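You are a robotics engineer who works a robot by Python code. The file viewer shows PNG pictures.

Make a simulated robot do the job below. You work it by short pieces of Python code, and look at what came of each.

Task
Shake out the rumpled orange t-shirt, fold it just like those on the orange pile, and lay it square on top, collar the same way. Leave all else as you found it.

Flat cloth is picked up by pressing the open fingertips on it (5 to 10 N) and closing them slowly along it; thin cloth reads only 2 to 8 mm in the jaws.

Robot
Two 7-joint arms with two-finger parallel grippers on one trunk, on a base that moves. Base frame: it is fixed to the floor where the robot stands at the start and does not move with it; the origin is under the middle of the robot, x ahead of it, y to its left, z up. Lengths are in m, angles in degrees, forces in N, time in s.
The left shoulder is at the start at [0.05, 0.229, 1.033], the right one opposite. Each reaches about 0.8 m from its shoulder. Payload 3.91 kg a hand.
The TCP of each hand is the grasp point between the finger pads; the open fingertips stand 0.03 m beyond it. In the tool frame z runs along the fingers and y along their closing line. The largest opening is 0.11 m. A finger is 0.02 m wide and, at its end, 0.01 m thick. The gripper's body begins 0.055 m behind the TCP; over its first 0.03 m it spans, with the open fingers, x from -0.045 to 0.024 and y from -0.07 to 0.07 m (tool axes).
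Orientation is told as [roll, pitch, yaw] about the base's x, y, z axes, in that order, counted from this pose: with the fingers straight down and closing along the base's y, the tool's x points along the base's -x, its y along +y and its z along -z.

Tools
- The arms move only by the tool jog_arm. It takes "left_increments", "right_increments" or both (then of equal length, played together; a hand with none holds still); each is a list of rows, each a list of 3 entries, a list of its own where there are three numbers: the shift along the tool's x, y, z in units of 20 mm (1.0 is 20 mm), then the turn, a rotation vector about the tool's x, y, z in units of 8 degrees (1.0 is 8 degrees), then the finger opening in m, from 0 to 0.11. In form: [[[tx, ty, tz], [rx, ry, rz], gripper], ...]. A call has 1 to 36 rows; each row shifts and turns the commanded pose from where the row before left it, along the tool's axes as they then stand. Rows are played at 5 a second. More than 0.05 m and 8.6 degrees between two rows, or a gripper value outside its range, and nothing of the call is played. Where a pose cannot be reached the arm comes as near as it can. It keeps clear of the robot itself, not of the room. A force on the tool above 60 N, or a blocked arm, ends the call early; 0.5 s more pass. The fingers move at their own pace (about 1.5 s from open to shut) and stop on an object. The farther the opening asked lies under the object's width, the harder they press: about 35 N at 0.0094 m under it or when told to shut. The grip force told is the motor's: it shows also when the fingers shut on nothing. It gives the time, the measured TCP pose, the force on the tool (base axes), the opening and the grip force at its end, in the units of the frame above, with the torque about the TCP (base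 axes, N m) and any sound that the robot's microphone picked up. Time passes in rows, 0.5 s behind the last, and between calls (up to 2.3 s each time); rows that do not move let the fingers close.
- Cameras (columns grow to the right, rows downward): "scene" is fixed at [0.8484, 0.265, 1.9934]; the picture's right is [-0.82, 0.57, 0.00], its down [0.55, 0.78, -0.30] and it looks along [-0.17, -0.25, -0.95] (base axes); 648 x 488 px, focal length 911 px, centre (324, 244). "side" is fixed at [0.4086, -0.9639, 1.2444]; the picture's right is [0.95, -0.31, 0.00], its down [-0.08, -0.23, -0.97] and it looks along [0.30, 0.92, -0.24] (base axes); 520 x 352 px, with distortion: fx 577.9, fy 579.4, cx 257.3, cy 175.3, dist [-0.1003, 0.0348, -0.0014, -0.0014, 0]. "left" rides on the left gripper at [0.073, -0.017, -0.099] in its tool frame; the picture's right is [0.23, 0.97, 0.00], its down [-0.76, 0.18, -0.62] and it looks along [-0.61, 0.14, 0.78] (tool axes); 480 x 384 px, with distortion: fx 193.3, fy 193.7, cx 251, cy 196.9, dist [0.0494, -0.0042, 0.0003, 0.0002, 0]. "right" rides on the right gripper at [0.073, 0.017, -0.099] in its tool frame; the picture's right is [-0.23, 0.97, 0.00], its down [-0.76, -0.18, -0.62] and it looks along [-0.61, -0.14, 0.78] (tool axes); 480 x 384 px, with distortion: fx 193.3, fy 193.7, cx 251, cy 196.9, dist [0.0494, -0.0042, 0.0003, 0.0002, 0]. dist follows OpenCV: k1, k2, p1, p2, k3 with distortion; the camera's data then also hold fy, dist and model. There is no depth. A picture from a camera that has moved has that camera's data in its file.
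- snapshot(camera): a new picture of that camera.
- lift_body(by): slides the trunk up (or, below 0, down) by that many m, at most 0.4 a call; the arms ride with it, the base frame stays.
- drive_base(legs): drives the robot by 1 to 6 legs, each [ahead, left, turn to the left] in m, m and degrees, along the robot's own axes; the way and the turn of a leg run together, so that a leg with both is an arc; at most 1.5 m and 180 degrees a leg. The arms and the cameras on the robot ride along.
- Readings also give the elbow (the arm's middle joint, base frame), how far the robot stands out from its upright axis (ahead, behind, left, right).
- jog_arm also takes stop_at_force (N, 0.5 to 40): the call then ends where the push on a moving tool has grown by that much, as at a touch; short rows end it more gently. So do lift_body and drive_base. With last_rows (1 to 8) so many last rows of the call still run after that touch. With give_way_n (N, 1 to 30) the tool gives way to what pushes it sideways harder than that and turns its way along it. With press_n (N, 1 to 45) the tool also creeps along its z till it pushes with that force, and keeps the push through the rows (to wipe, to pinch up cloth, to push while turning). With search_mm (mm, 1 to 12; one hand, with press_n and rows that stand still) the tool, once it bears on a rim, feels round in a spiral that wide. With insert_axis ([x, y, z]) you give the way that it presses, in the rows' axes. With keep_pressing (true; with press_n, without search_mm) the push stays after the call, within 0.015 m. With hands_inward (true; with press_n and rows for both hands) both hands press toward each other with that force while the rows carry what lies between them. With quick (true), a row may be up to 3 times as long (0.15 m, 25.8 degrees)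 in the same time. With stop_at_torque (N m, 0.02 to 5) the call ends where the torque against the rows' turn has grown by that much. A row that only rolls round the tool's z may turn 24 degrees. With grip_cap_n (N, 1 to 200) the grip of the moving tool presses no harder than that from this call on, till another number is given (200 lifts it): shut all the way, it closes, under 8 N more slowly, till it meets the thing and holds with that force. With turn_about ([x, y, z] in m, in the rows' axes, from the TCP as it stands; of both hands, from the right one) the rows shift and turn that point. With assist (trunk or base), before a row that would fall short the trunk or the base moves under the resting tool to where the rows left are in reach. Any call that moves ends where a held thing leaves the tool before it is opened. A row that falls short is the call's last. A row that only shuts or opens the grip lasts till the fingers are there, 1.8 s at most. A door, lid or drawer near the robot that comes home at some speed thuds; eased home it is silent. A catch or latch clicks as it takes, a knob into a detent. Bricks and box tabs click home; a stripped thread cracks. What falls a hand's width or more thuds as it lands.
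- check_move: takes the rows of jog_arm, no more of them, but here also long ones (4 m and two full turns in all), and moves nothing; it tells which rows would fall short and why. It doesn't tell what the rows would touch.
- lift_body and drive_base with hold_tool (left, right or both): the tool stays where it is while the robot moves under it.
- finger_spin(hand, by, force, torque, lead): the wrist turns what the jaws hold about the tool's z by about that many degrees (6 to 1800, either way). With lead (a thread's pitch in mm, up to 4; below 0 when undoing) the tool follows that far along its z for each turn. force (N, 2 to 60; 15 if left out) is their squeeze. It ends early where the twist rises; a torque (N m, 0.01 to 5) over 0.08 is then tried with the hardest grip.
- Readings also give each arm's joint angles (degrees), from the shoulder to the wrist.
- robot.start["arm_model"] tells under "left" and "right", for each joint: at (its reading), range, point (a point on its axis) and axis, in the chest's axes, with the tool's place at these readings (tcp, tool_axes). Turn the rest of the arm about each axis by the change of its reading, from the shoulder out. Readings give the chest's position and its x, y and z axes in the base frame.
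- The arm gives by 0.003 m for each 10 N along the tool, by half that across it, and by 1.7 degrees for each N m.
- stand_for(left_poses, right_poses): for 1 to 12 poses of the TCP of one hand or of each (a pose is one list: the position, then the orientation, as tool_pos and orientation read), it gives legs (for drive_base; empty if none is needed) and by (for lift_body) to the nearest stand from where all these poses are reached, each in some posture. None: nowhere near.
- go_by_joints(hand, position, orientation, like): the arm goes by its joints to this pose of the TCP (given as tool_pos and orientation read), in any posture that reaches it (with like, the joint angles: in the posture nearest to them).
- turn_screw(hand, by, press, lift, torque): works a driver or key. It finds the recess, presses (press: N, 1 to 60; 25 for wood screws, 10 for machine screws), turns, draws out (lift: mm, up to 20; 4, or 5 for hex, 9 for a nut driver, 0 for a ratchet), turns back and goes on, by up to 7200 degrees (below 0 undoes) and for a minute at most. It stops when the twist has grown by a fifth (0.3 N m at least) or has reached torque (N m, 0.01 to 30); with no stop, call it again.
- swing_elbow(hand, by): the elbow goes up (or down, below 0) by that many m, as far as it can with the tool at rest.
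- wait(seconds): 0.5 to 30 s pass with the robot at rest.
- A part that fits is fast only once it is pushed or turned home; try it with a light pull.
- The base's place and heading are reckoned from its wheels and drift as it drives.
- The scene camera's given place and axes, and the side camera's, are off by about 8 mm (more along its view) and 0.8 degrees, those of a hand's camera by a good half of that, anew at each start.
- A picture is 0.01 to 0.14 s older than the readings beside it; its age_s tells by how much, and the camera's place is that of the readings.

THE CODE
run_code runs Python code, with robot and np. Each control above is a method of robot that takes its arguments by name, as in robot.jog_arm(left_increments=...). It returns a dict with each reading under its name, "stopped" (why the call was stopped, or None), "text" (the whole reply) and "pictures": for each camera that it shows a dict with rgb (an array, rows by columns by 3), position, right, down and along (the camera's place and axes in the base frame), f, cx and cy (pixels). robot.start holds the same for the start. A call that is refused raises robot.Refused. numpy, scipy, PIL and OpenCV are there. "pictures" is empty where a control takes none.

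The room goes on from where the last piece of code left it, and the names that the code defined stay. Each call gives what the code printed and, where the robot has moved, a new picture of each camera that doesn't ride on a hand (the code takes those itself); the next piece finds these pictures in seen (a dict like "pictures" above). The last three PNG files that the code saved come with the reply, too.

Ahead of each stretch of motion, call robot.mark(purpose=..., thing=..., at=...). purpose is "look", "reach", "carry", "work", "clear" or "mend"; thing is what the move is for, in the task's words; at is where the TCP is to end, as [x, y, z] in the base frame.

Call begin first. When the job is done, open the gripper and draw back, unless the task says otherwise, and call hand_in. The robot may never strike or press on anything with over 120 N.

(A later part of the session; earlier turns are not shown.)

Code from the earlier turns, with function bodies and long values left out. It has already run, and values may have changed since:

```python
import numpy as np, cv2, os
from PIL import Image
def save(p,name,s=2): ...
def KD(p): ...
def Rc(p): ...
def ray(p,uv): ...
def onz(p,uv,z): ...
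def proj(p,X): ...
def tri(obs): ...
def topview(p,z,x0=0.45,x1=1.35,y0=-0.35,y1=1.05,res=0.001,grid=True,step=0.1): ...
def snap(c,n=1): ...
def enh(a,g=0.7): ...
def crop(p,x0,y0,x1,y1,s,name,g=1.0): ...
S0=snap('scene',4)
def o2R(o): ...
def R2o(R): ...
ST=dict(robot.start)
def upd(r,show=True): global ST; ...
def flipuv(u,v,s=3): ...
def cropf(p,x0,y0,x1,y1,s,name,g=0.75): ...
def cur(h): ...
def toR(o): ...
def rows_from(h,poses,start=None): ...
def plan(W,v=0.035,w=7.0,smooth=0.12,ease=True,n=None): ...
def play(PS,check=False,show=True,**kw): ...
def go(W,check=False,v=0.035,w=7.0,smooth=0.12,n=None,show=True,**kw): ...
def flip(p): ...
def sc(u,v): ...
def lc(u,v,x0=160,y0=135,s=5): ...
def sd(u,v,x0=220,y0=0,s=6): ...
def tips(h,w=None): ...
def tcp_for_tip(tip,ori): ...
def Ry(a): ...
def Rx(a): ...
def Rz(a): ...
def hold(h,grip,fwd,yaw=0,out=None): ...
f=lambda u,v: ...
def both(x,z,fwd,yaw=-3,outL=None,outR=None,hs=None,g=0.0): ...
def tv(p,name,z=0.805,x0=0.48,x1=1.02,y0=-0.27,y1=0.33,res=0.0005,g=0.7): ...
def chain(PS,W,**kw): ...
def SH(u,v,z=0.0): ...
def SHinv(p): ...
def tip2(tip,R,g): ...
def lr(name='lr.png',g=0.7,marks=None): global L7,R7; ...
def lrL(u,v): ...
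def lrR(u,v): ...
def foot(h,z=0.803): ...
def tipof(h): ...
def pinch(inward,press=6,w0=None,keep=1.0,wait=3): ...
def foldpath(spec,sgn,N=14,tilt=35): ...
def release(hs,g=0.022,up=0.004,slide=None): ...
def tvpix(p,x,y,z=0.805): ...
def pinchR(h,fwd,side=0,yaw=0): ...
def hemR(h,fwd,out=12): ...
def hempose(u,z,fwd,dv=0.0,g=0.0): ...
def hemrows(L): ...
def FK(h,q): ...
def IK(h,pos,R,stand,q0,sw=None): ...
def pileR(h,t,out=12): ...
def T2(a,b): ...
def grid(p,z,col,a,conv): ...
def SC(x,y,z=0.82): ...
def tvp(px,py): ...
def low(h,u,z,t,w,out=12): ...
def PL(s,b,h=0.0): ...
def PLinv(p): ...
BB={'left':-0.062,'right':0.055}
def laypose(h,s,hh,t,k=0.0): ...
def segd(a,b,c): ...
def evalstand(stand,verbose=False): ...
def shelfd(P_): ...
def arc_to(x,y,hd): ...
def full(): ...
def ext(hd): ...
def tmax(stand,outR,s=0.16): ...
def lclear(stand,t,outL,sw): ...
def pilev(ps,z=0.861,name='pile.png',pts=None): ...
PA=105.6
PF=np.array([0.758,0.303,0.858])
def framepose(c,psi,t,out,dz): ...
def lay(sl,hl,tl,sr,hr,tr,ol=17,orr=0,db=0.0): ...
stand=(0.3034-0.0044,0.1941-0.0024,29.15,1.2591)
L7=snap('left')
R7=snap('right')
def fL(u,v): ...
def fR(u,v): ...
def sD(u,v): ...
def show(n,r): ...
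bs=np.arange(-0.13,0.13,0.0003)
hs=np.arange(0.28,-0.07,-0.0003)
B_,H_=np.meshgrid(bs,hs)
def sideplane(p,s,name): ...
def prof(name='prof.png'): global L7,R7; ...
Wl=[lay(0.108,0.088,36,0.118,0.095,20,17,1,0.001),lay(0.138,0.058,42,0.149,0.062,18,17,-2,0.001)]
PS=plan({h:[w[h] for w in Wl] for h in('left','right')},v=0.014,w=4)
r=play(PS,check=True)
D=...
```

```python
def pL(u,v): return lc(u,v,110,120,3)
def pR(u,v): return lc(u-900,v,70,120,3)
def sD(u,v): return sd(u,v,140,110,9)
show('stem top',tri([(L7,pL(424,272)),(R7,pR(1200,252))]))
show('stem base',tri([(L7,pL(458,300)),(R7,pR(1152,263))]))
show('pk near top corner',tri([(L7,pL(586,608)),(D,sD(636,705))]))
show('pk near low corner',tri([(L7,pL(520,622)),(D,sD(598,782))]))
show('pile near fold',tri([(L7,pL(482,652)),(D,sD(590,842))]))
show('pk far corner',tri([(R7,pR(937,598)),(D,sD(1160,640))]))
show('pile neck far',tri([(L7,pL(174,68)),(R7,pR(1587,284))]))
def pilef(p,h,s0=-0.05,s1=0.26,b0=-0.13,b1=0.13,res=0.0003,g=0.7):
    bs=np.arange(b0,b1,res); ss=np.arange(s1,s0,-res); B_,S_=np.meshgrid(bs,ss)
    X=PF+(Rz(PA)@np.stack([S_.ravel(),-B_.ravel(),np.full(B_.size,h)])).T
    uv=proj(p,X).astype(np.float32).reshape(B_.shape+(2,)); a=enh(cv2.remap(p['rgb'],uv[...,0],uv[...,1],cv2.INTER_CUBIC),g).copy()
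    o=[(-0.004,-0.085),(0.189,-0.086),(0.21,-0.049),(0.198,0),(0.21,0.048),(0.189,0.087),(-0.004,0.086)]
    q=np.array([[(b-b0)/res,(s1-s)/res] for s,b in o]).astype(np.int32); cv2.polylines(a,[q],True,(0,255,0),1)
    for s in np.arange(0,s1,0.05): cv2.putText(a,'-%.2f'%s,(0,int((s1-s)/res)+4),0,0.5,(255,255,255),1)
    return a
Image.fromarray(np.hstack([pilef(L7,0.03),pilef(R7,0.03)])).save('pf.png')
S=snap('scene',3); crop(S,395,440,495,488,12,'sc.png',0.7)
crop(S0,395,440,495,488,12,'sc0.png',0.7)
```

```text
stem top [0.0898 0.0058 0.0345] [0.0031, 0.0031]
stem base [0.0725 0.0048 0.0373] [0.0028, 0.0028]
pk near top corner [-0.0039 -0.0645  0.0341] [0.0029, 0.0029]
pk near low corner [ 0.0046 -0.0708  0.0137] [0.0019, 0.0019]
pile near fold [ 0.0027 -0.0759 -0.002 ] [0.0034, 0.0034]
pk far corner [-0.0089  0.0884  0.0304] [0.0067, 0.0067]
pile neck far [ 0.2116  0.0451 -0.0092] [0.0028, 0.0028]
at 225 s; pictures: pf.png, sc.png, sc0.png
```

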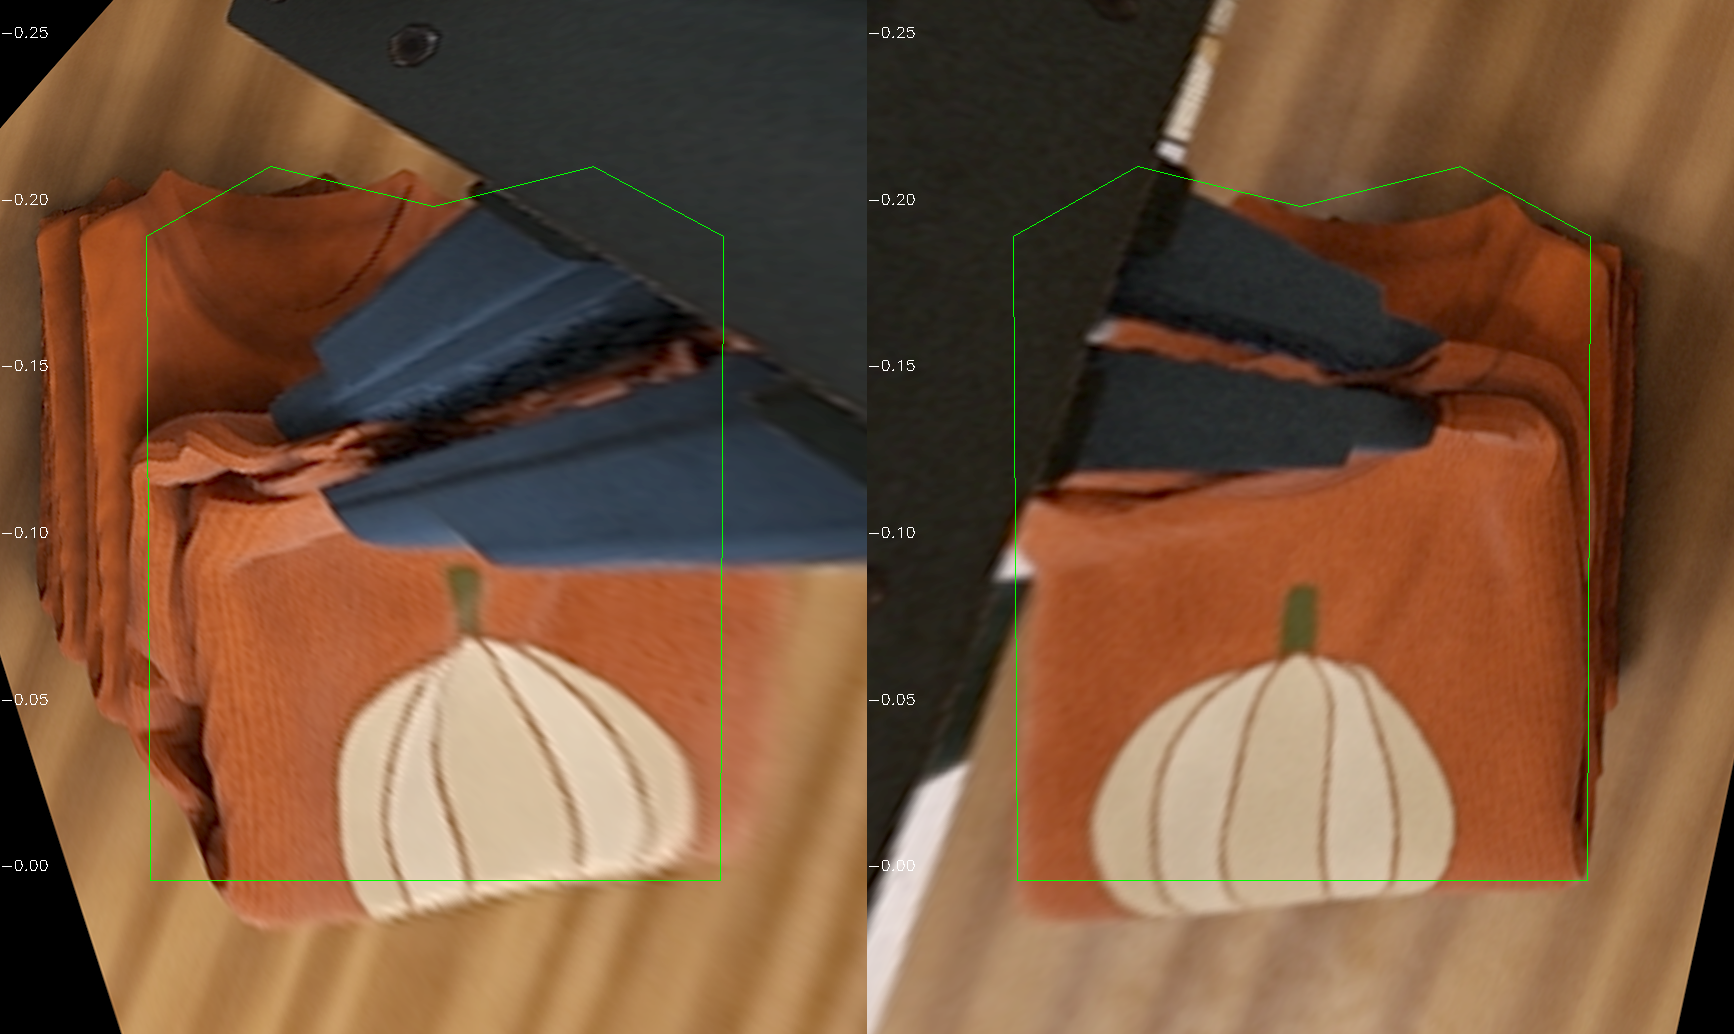

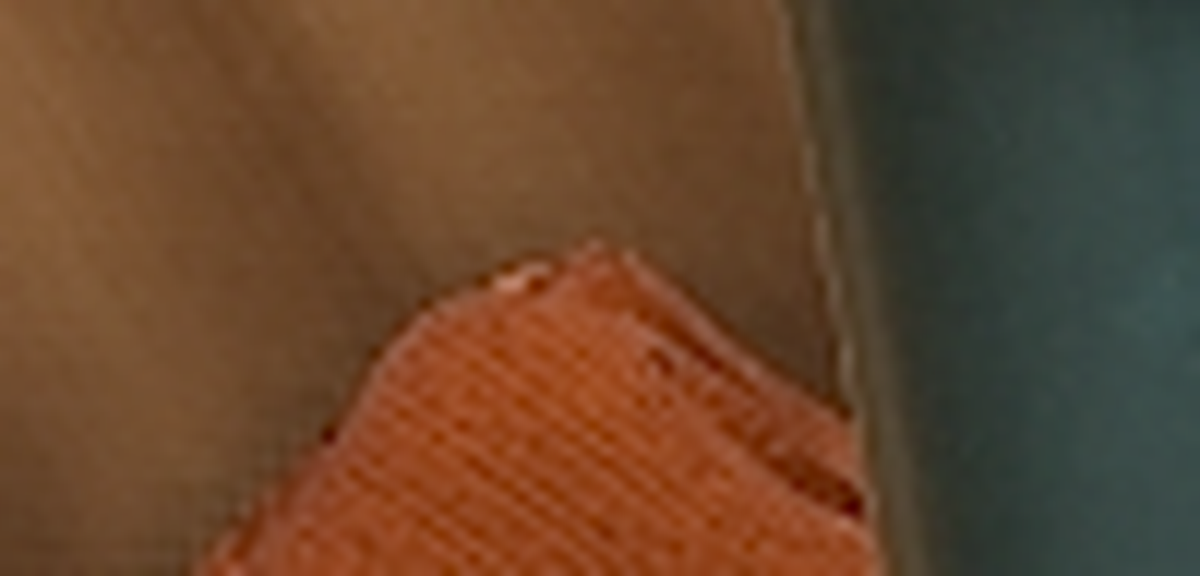

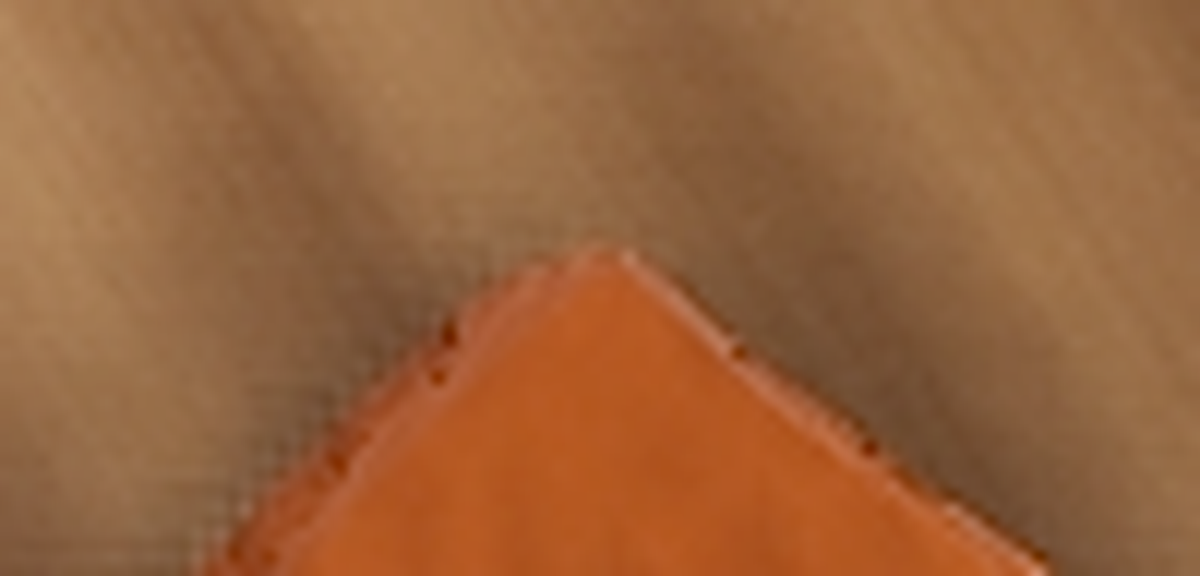

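```python
Wl=[lay(0.155,0.043,38,0.165,0.046,15,17,-4,-0.002),lay(0.167,0.027,35,0.176,0.030,12,17,-5,-0.003)]
PS=plan({h:[w[h] for w in Wl] for h in('left','right')},v=0.011,w=3)
r=play(PS,check=True)
for h in PS:
    q,er,P_,sw=IK(h,*PS[h][-1][:2],stand,ST[h+'_joint angles'],68 if h=='left' else 95); print(q.round(0),er,P_[3].round(3),shelfd(P_))
if 'every row' in r['text']:
    play(PS)
    print(ST['left_joint angles'],ST['right_joint angles'])
    for h in('left','right'): print(h,PLinv(tipof(h)).round(4))
    D=snap('side',3); crop(D,140,110,300,240,9,'side.png',0.7); prof()
    print(shelfd(IK('left',*cur('left'),stand,ST['left_joint angles'])[2]))
    Image.fromarray(np.hstack([pilef(L7,0.03),pilef(R7,0.03)])).save('pf.png')
```

```text
6 rows; every row is in reach
[ 40.  42. -65. 106.  68. -52.  43.] 1.221433911873066e-05 [0.282 0.668 1.08 ] 0.0659304690288243
[  76.  -15. -103.   33. -100.   83.   65.] 3.1026370633228546e-05 [0.657 0.246 1.185] 0.5390106427166642
t 226.3 stopped: None
  left [0.6369, 0.4595, 0.909] [-36.3, -13.8, 25.3] F [1.4, -0.7, 0.2] w 0.0063 gf 34.3 elb [0.2889, 0.678, 1.098]
  right [0.7563, 0.4916, 0.9183] [12.2, 5.3, -163.4] F [0.1, -1.3, 1.8] w 0.0059 gf 35.2 elb [0.658, 0.2449, 1.1841]
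  | left joints allow a turn about the tool's z of: [360.0, -160.0]
  | right joints allow a turn about the tool's z of: [110.0, -230.0]
  | stops so far: 3
[45.6, 43.8, -72.3, 105.9, 70.6, -48.1, 44.3] [76.1, -15.4, -101.9, 33.7, -101.1, 83.2, 65.7]
left [ 0.1668 -0.0659  0.0275]
right [0.1758 0.0519 0.0311]
0.06715281165364406
at 228 s; pictures: scene, side, side.png, prof.png, pf.png
```

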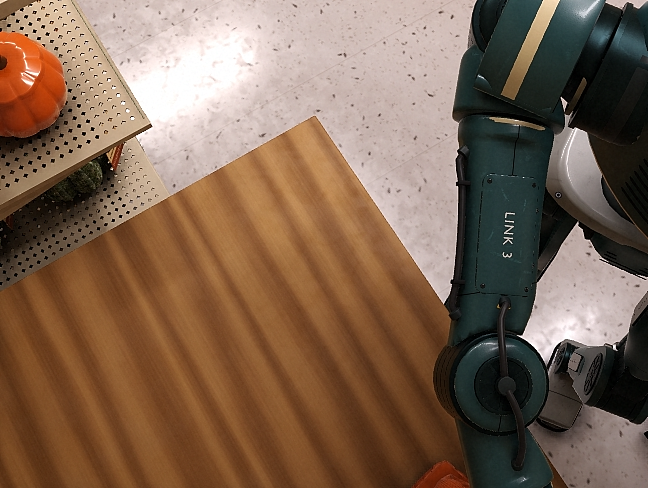

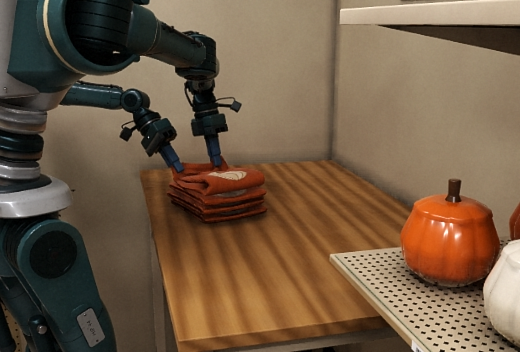

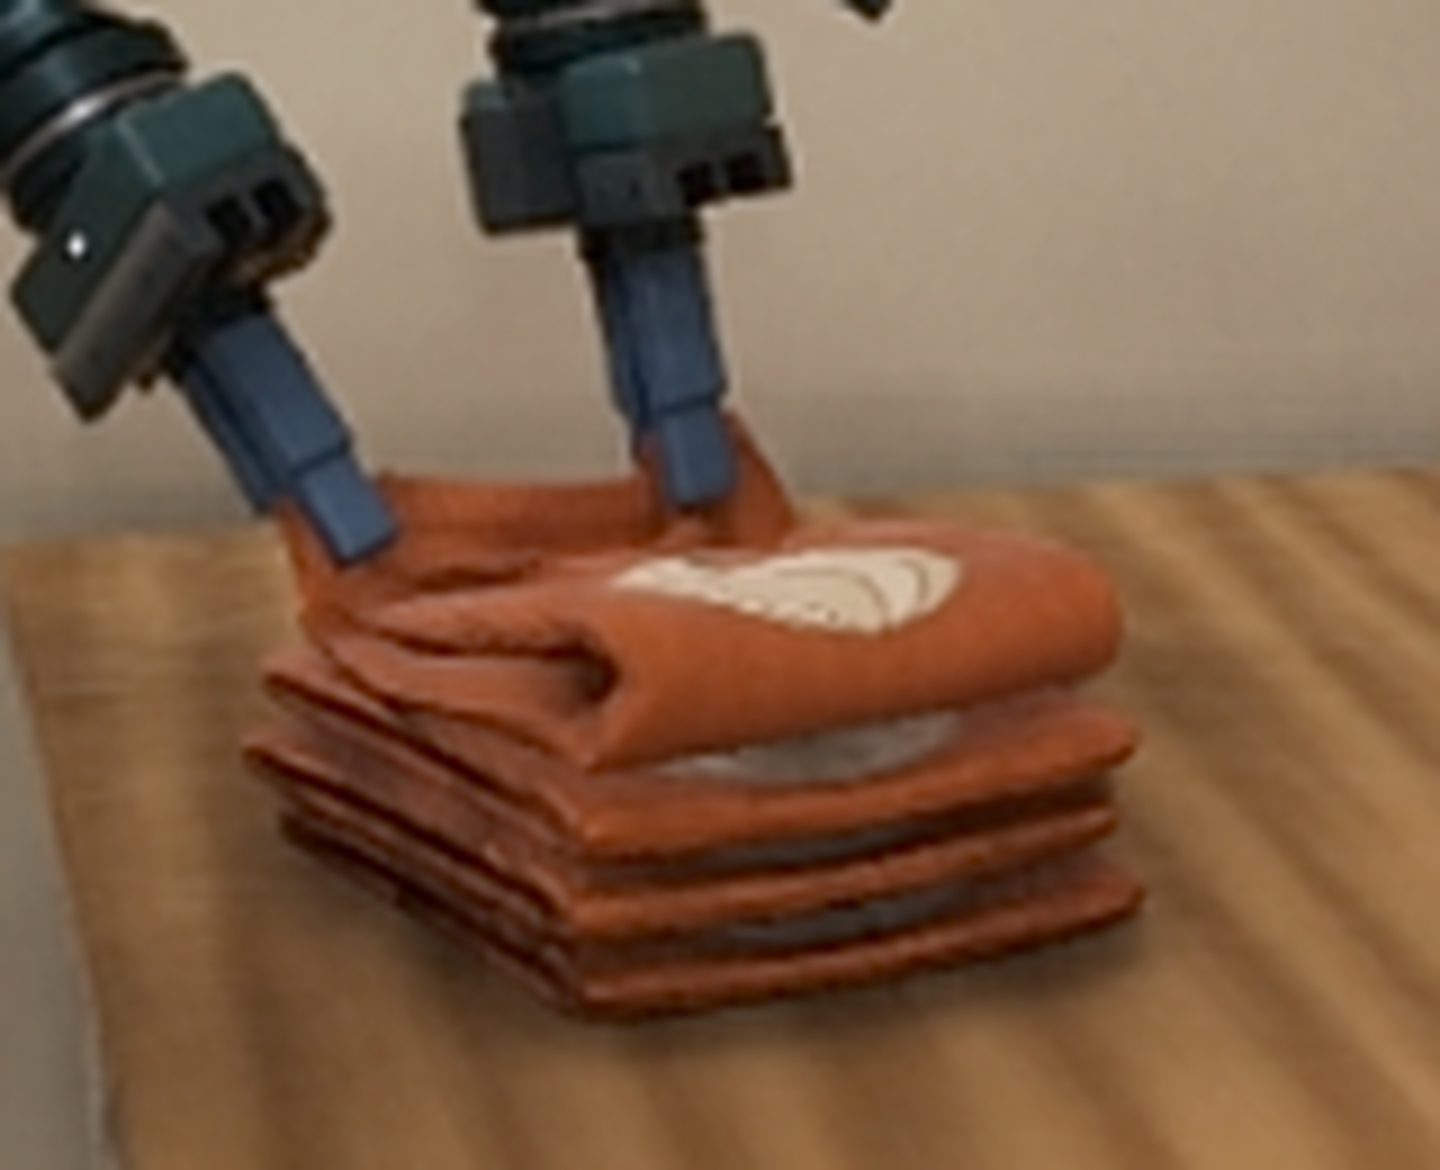

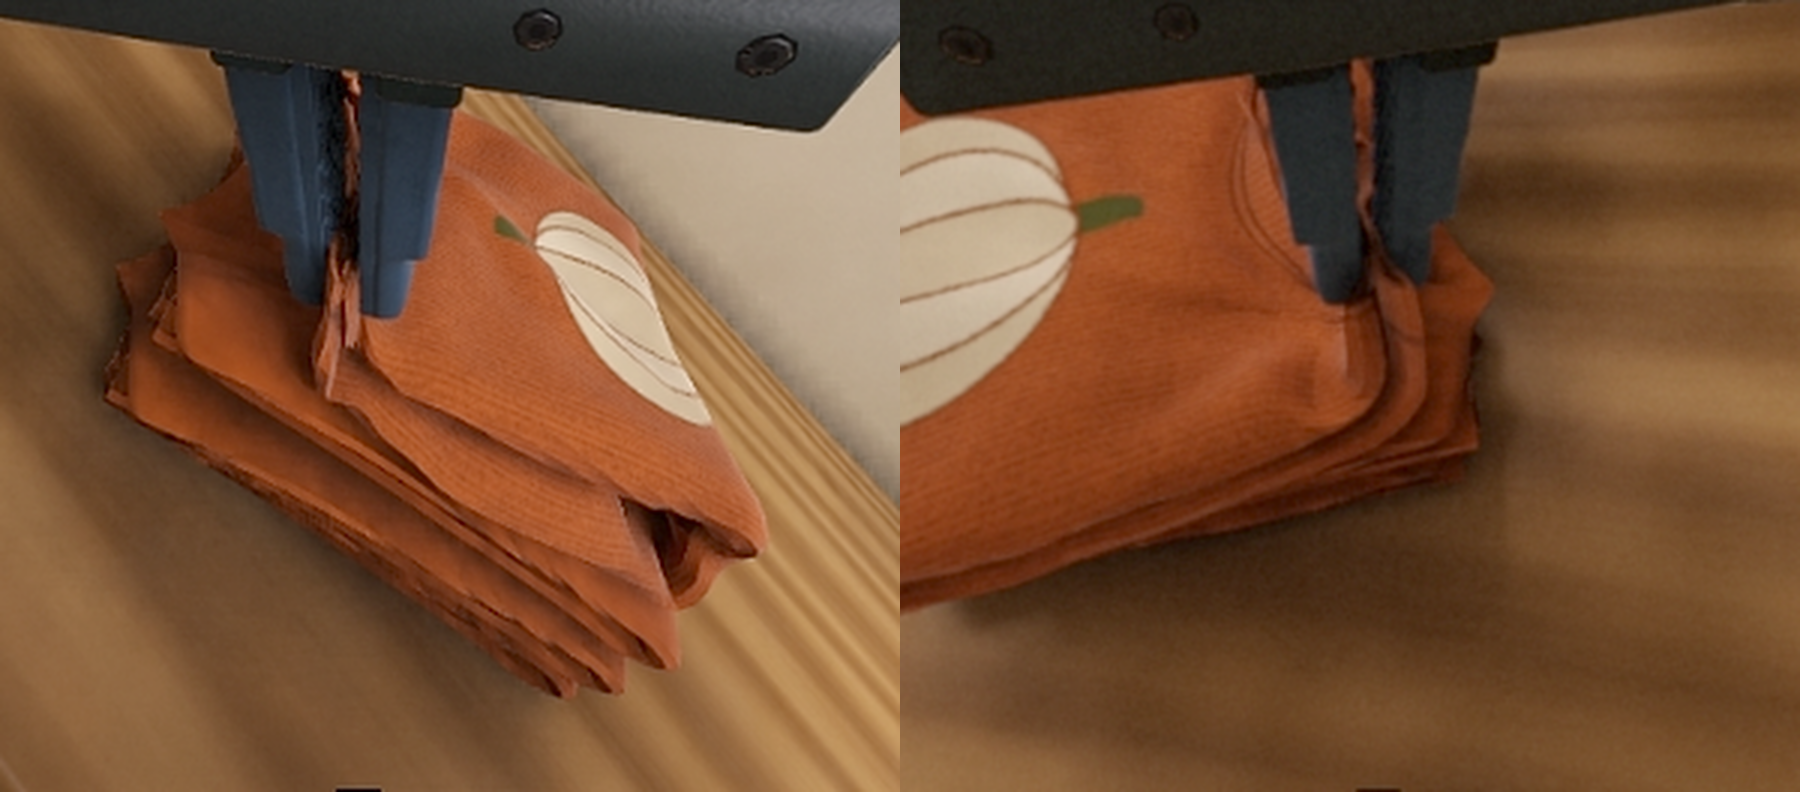

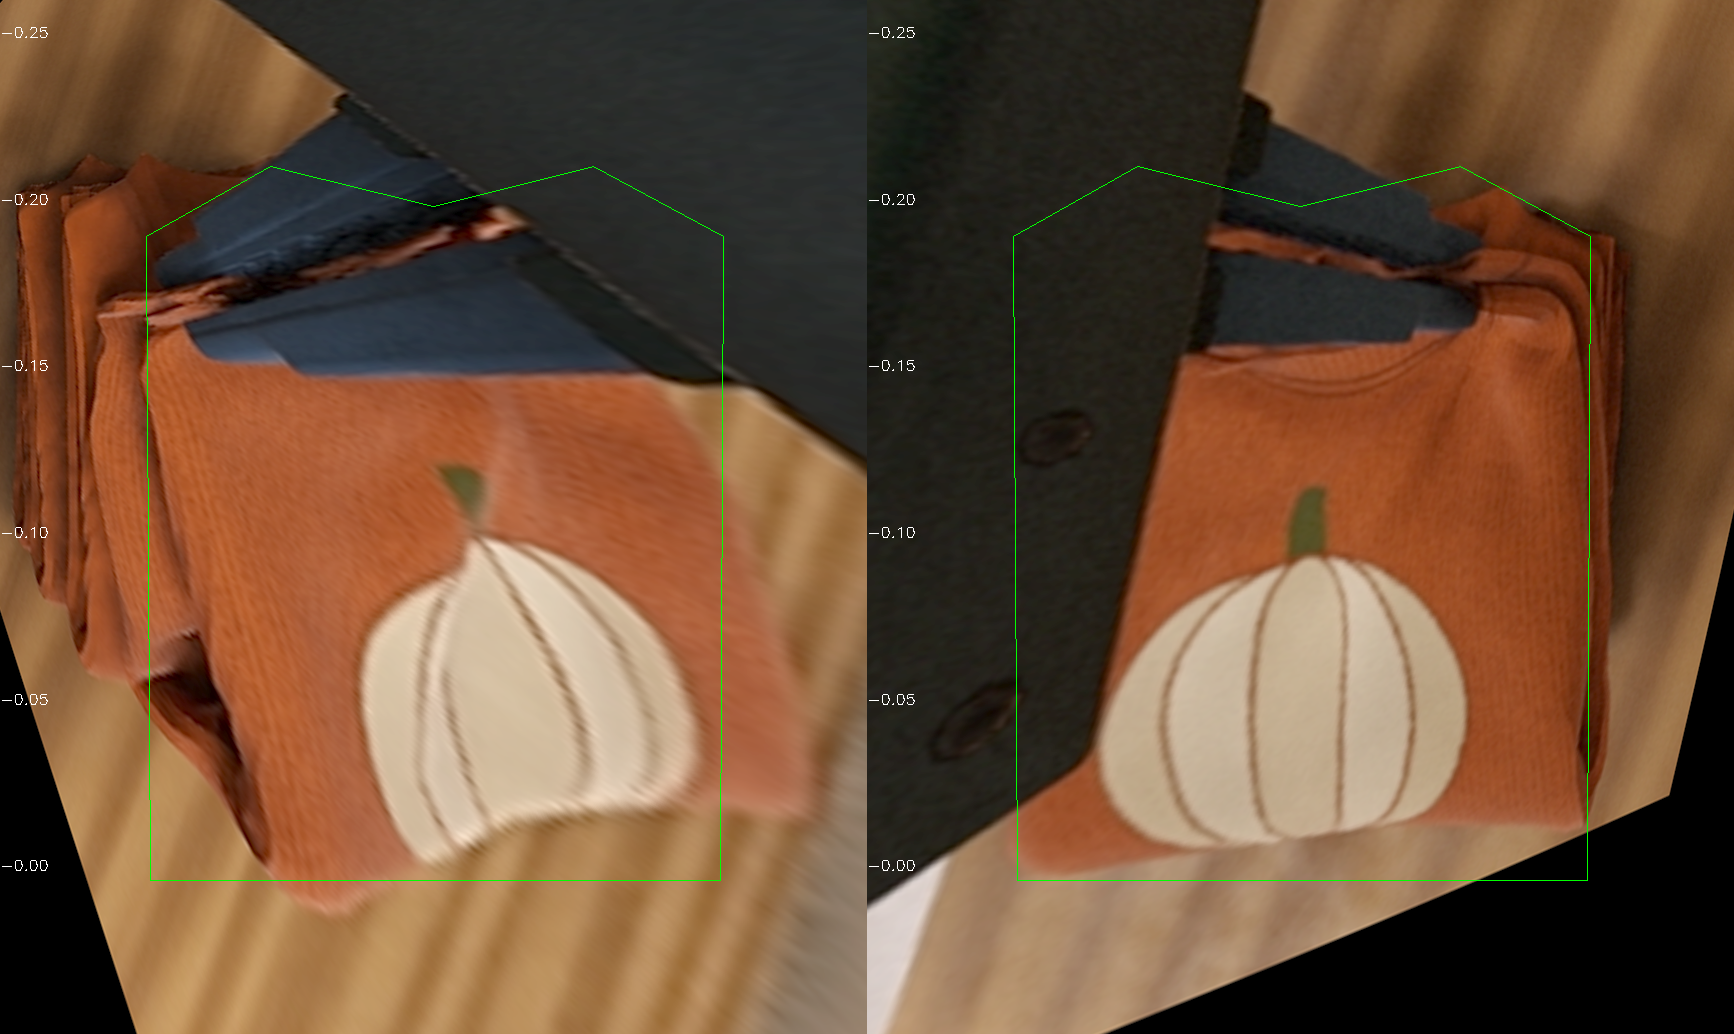

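```python
Wl=[lay(0.153,0.024,40,0.158,0.029,18,17,-4,-0.003)]
PS=plan({h:[w[h] for w in Wl] for h in('left','right')},v=0.005,w=3)
r=play(PS,check=True)
if 'every row' in r['text']:
    play(PS)
    print(ST['left_joint angles'],ST['right_joint angles'])
    for h in('left','right'): print(h,PLinv(tipof(h)).round(4))
    D=snap('side',3); crop(D,140,110,300,240,9,'side.png',0.7); prof()
    print(shelfd(IK('left',*cur('left'),stand,ST['left_joint angles'])[2]))
    Image.fromarray(np.hstack([pilef(L7,0.03),pilef(R7,0.03)])).save('pf.png')
```

```text
5 rows; every row is in reach
t 231.9 stopped: None
  left [0.6413, 0.4491, 0.904] [-40.6, -13.0, 26.7] F [0.5, 0.1, 0.6] w 0.0059 gf 34.8 elb [0.2881, 0.6729, 1.0891]
  right [0.7611, 0.4783, 0.9157] [17.5, 3.9, -163.4] F [-1.0, 1.1, 2.1] w 0.0059 gf 35.2 elb [0.644, 0.2549, 1.1811]
  | left joints allow a turn about the tool's z of: [220.0, -160.0]
  | right joints allow a turn about the tool's z of: [110.0, -230.0]
  | stops so far: 3
[43.6, 42.8, -71.6, 104.1, 73.7, -44.7, 41.6] [75.1, -18.5, -103.3, 26.7, -101.0, 87.0, 61.9]
left [ 0.1539 -0.0643  0.0238]
right [0.159  0.0522 0.0292]
0.06747181773973902
at 232 s; pictures: scene, side, side.png, prof.png, pf.png
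```

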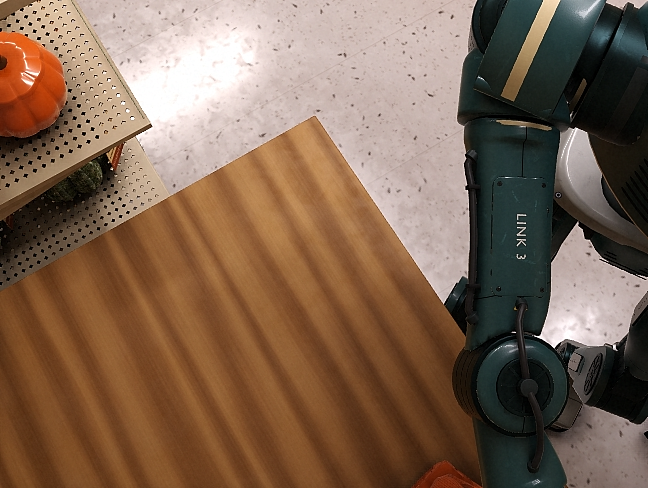

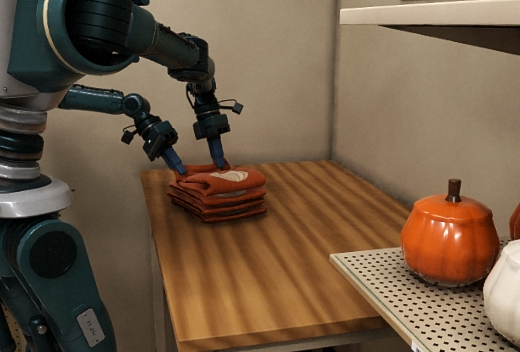

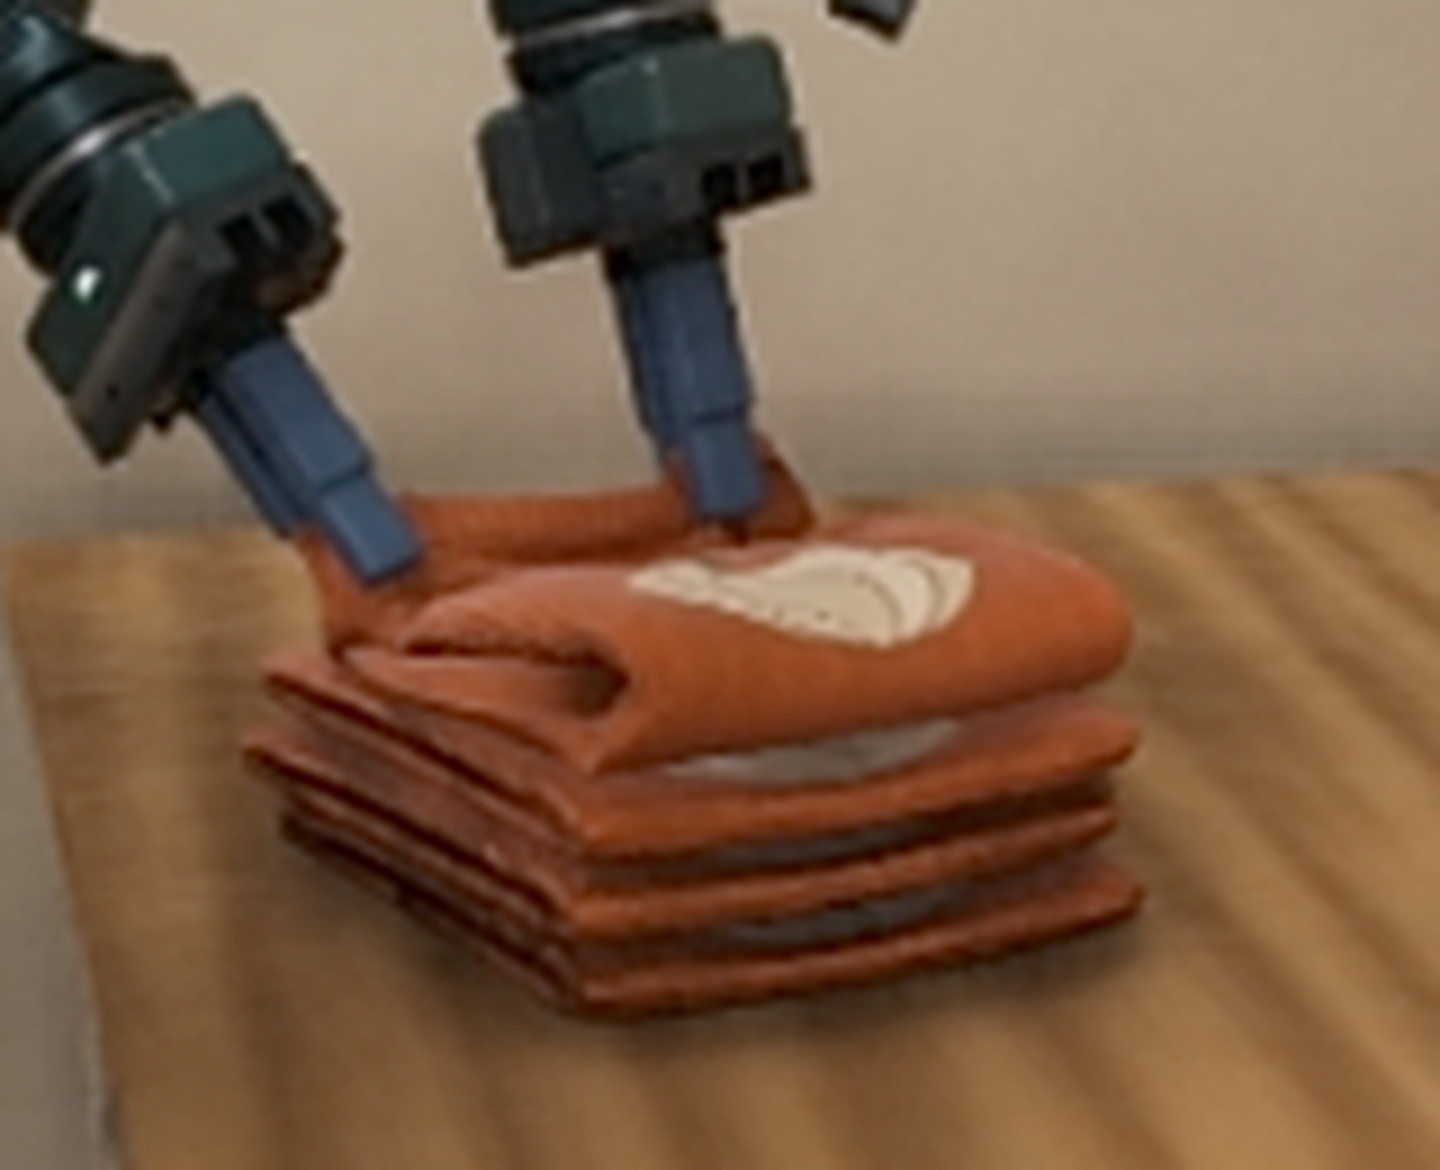

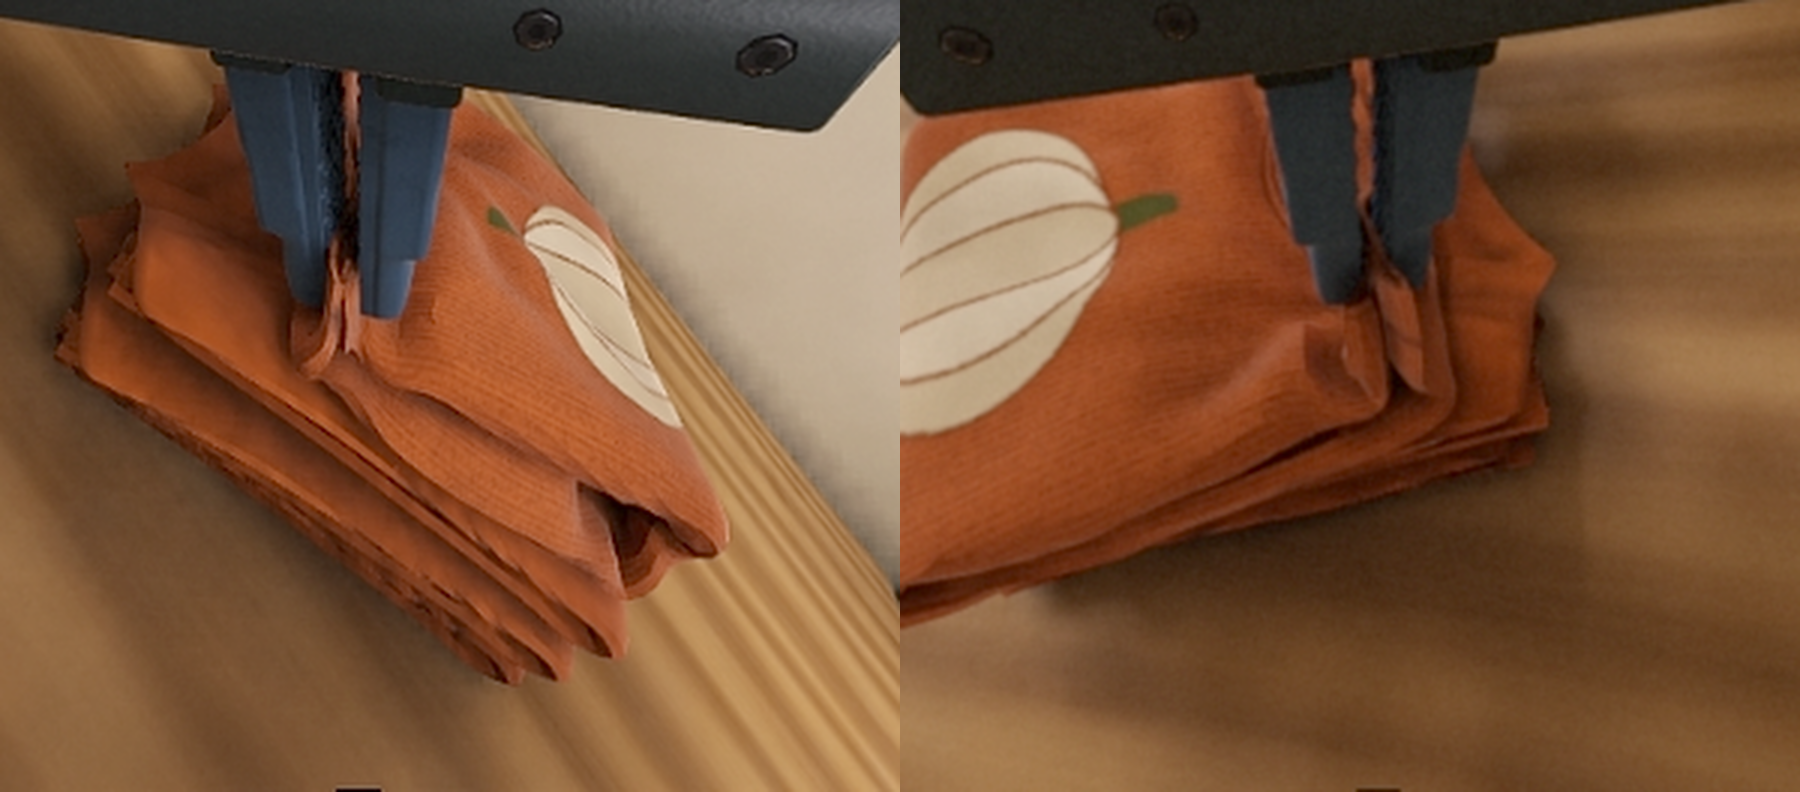

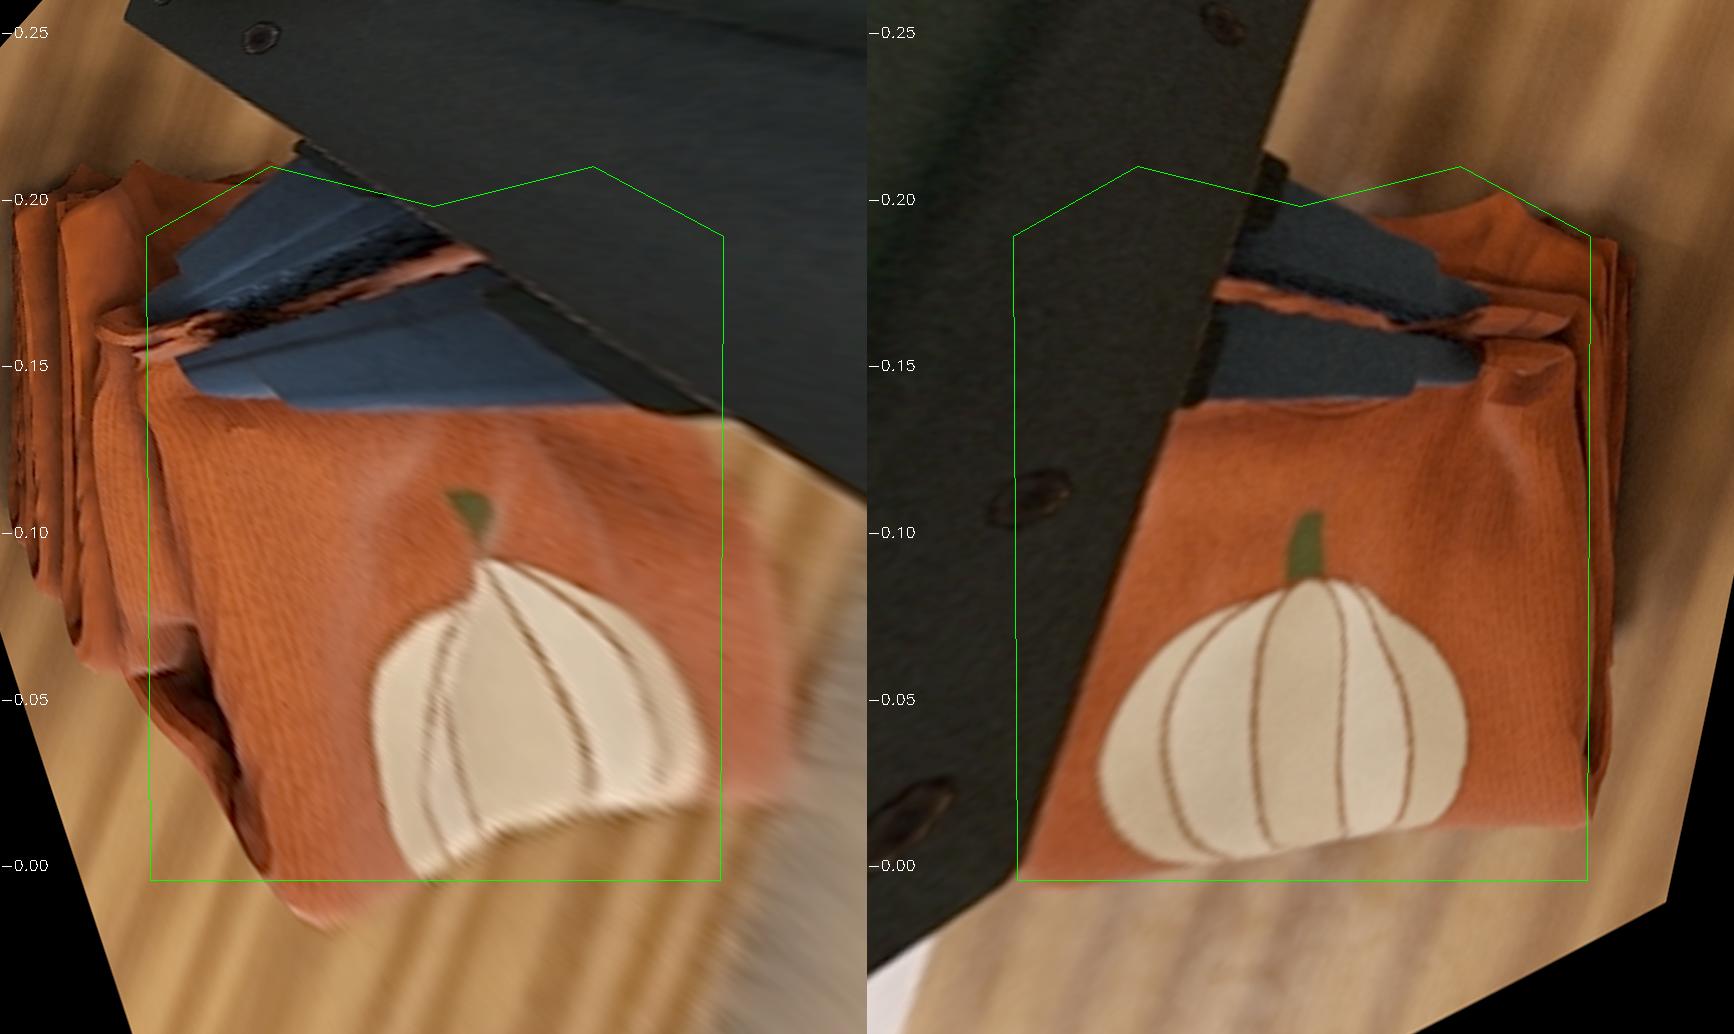

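```python
def lay2(sl,hl,tl,sr,hr,tr,ol,orr,g,dl=0.0,dr=0.0):
    return {'left':tip2(PL(sl,BB['left']-0.003+dl,hl),pileR('left',tl,ol),g),'right':tip2(PL(sr,BB['right']-0.003+dr,hr),pileR('right',tr,orr),g)}
def WW(L): return {h:[w[h] for w in L] for h in('left','right')}
PS=plan(WW([lay2(0.160,0.025,38,0.165,0.031,16,17,-4,0.016)]),n=1)
PS=chain(PS,WW([lay2(0.166,0.027,35,0.172,0.033,13,17,-4,0.028)]),n=2)
PS=chain(PS,WW([lay2(0.19,0.038,28,0.188,0.041,9,16,-4,0.028),lay2(0.21,0.05,21,0.204,0.05,5,15,-4,0.028),lay2(0.205,0.09,15,0.20,0.09,3,15,-3,0.028),lay2(0.17,0.16,8,0.17,0.16,2,15,-2,0.028,-0.01,0.0)]),v=0.014,w=4)
r=play(PS,check=True)
for h in PS:
    q=ST[h+'_joint angles']
    for p,R,g in PS[h][::3]:
        q,er,P_,sw=IK(h,p,R,stand,q,70 if h=='left' else 95); print(h,q.round(0),round(er,1),P_[3].round(3),round(shelfd(P_),3))
if 'every row' in r['text']:
    robot.mark(purpose='clear',thing='folded orange t-shirt on the pile',at=[0.71,0.47,1.05])
    play(PS)
    print(ST['left_joint angles'],ST['right_joint angles'])
    for h in('left','right'): print(h,PLinv(tipof(h)).round(4))
    D=snap('side',3); crop(D,140,130,300,240,9,'side.png',0.7); prof()
    Image.fromarray(np.hstack([pilef(L7,0.025),pilef(R7,0.025)])).save('pf.png')
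```

```text
17 rows; every row is in reach
left [ 41.  43. -68. 105.  72. -48.  41.] 0.0 [0.283 0.67  1.083] 0.066
left [ 43.  43. -68. 106.  68. -52.  44.] 0.0 [0.286 0.673 1.088] 0.067
left [ 47.  44. -67. 110.  64. -65.  48.] 0.0 [0.295 0.681 1.103] 0.069
left [ 54.  42. -68. 114.  62. -75.  54.] 0.0 [0.317 0.685 1.121] 0.077
left [ 60.  38. -70. 117.  63. -83.  60.] 0.0 [0.345 0.683 1.138] 0.085
left [ 66.  34. -70. 119.  64. -90.  66.] 0.0 [0.375 0.676 1.155] 0.093
right [  76.  -18. -103.   28. -100.   86.   62.] 0.0 [0.645 0.255 1.183] 0.528
right [  77.  -16. -103.   32.  -99.   84.   64.] 0.0 [0.656 0.247 1.187] 0.538
right [  79.  -15. -102.   35.  -96.   80.   66.] 0.0 [0.664 0.244 1.197] 0.543
right [ 83. -10. -99.  43. -93.  81.  68.] 0.0 [0.684 0.228 1.218] 0.557
right [ 87.  -5. -97.  51. -91.  84.  70.] 0.0 [0.703 0.209 1.238] 0.569
right [ 90.  -1. -96.  57. -90.  87.  72.] 0.0 [0.717 0.191 1.257] 0.575
t 236.2 stopped: None
  left [0.6309, 0.4487, 1.0463] [-8.6, -14.9, 17.8] F [0.6, -0.8, -0.1] w 0.0285 gf 0.0 elb [0.3781, 0.679, 1.1681]
  right [0.7616, 0.483, 1.0474] [2.2, 1.9, -164.0] F [-0.2, 0.1, -0.1] w 0.0281 gf 0.0 elb [0.717, 0.19, 1.2501]
  | left joints allow a turn about the tool's z of: [240.0, -120.0]
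  | right joints allow a turn about the tool's z of: [100.0, -240.0]
  | stops so far: 3
[68.8, 34.2, -72.9, 118.9, 66.1, -88.9, 67.1] [88.4, -0.7, -91.8, 57.0, -92.9, 89.1, 71.0]
left [ 0.1703 -0.0754  0.1596]
right [0.1713 0.0529 0.1594]
at 236 s; pictures: scene, side, side.png, prof.png, pf.png
```

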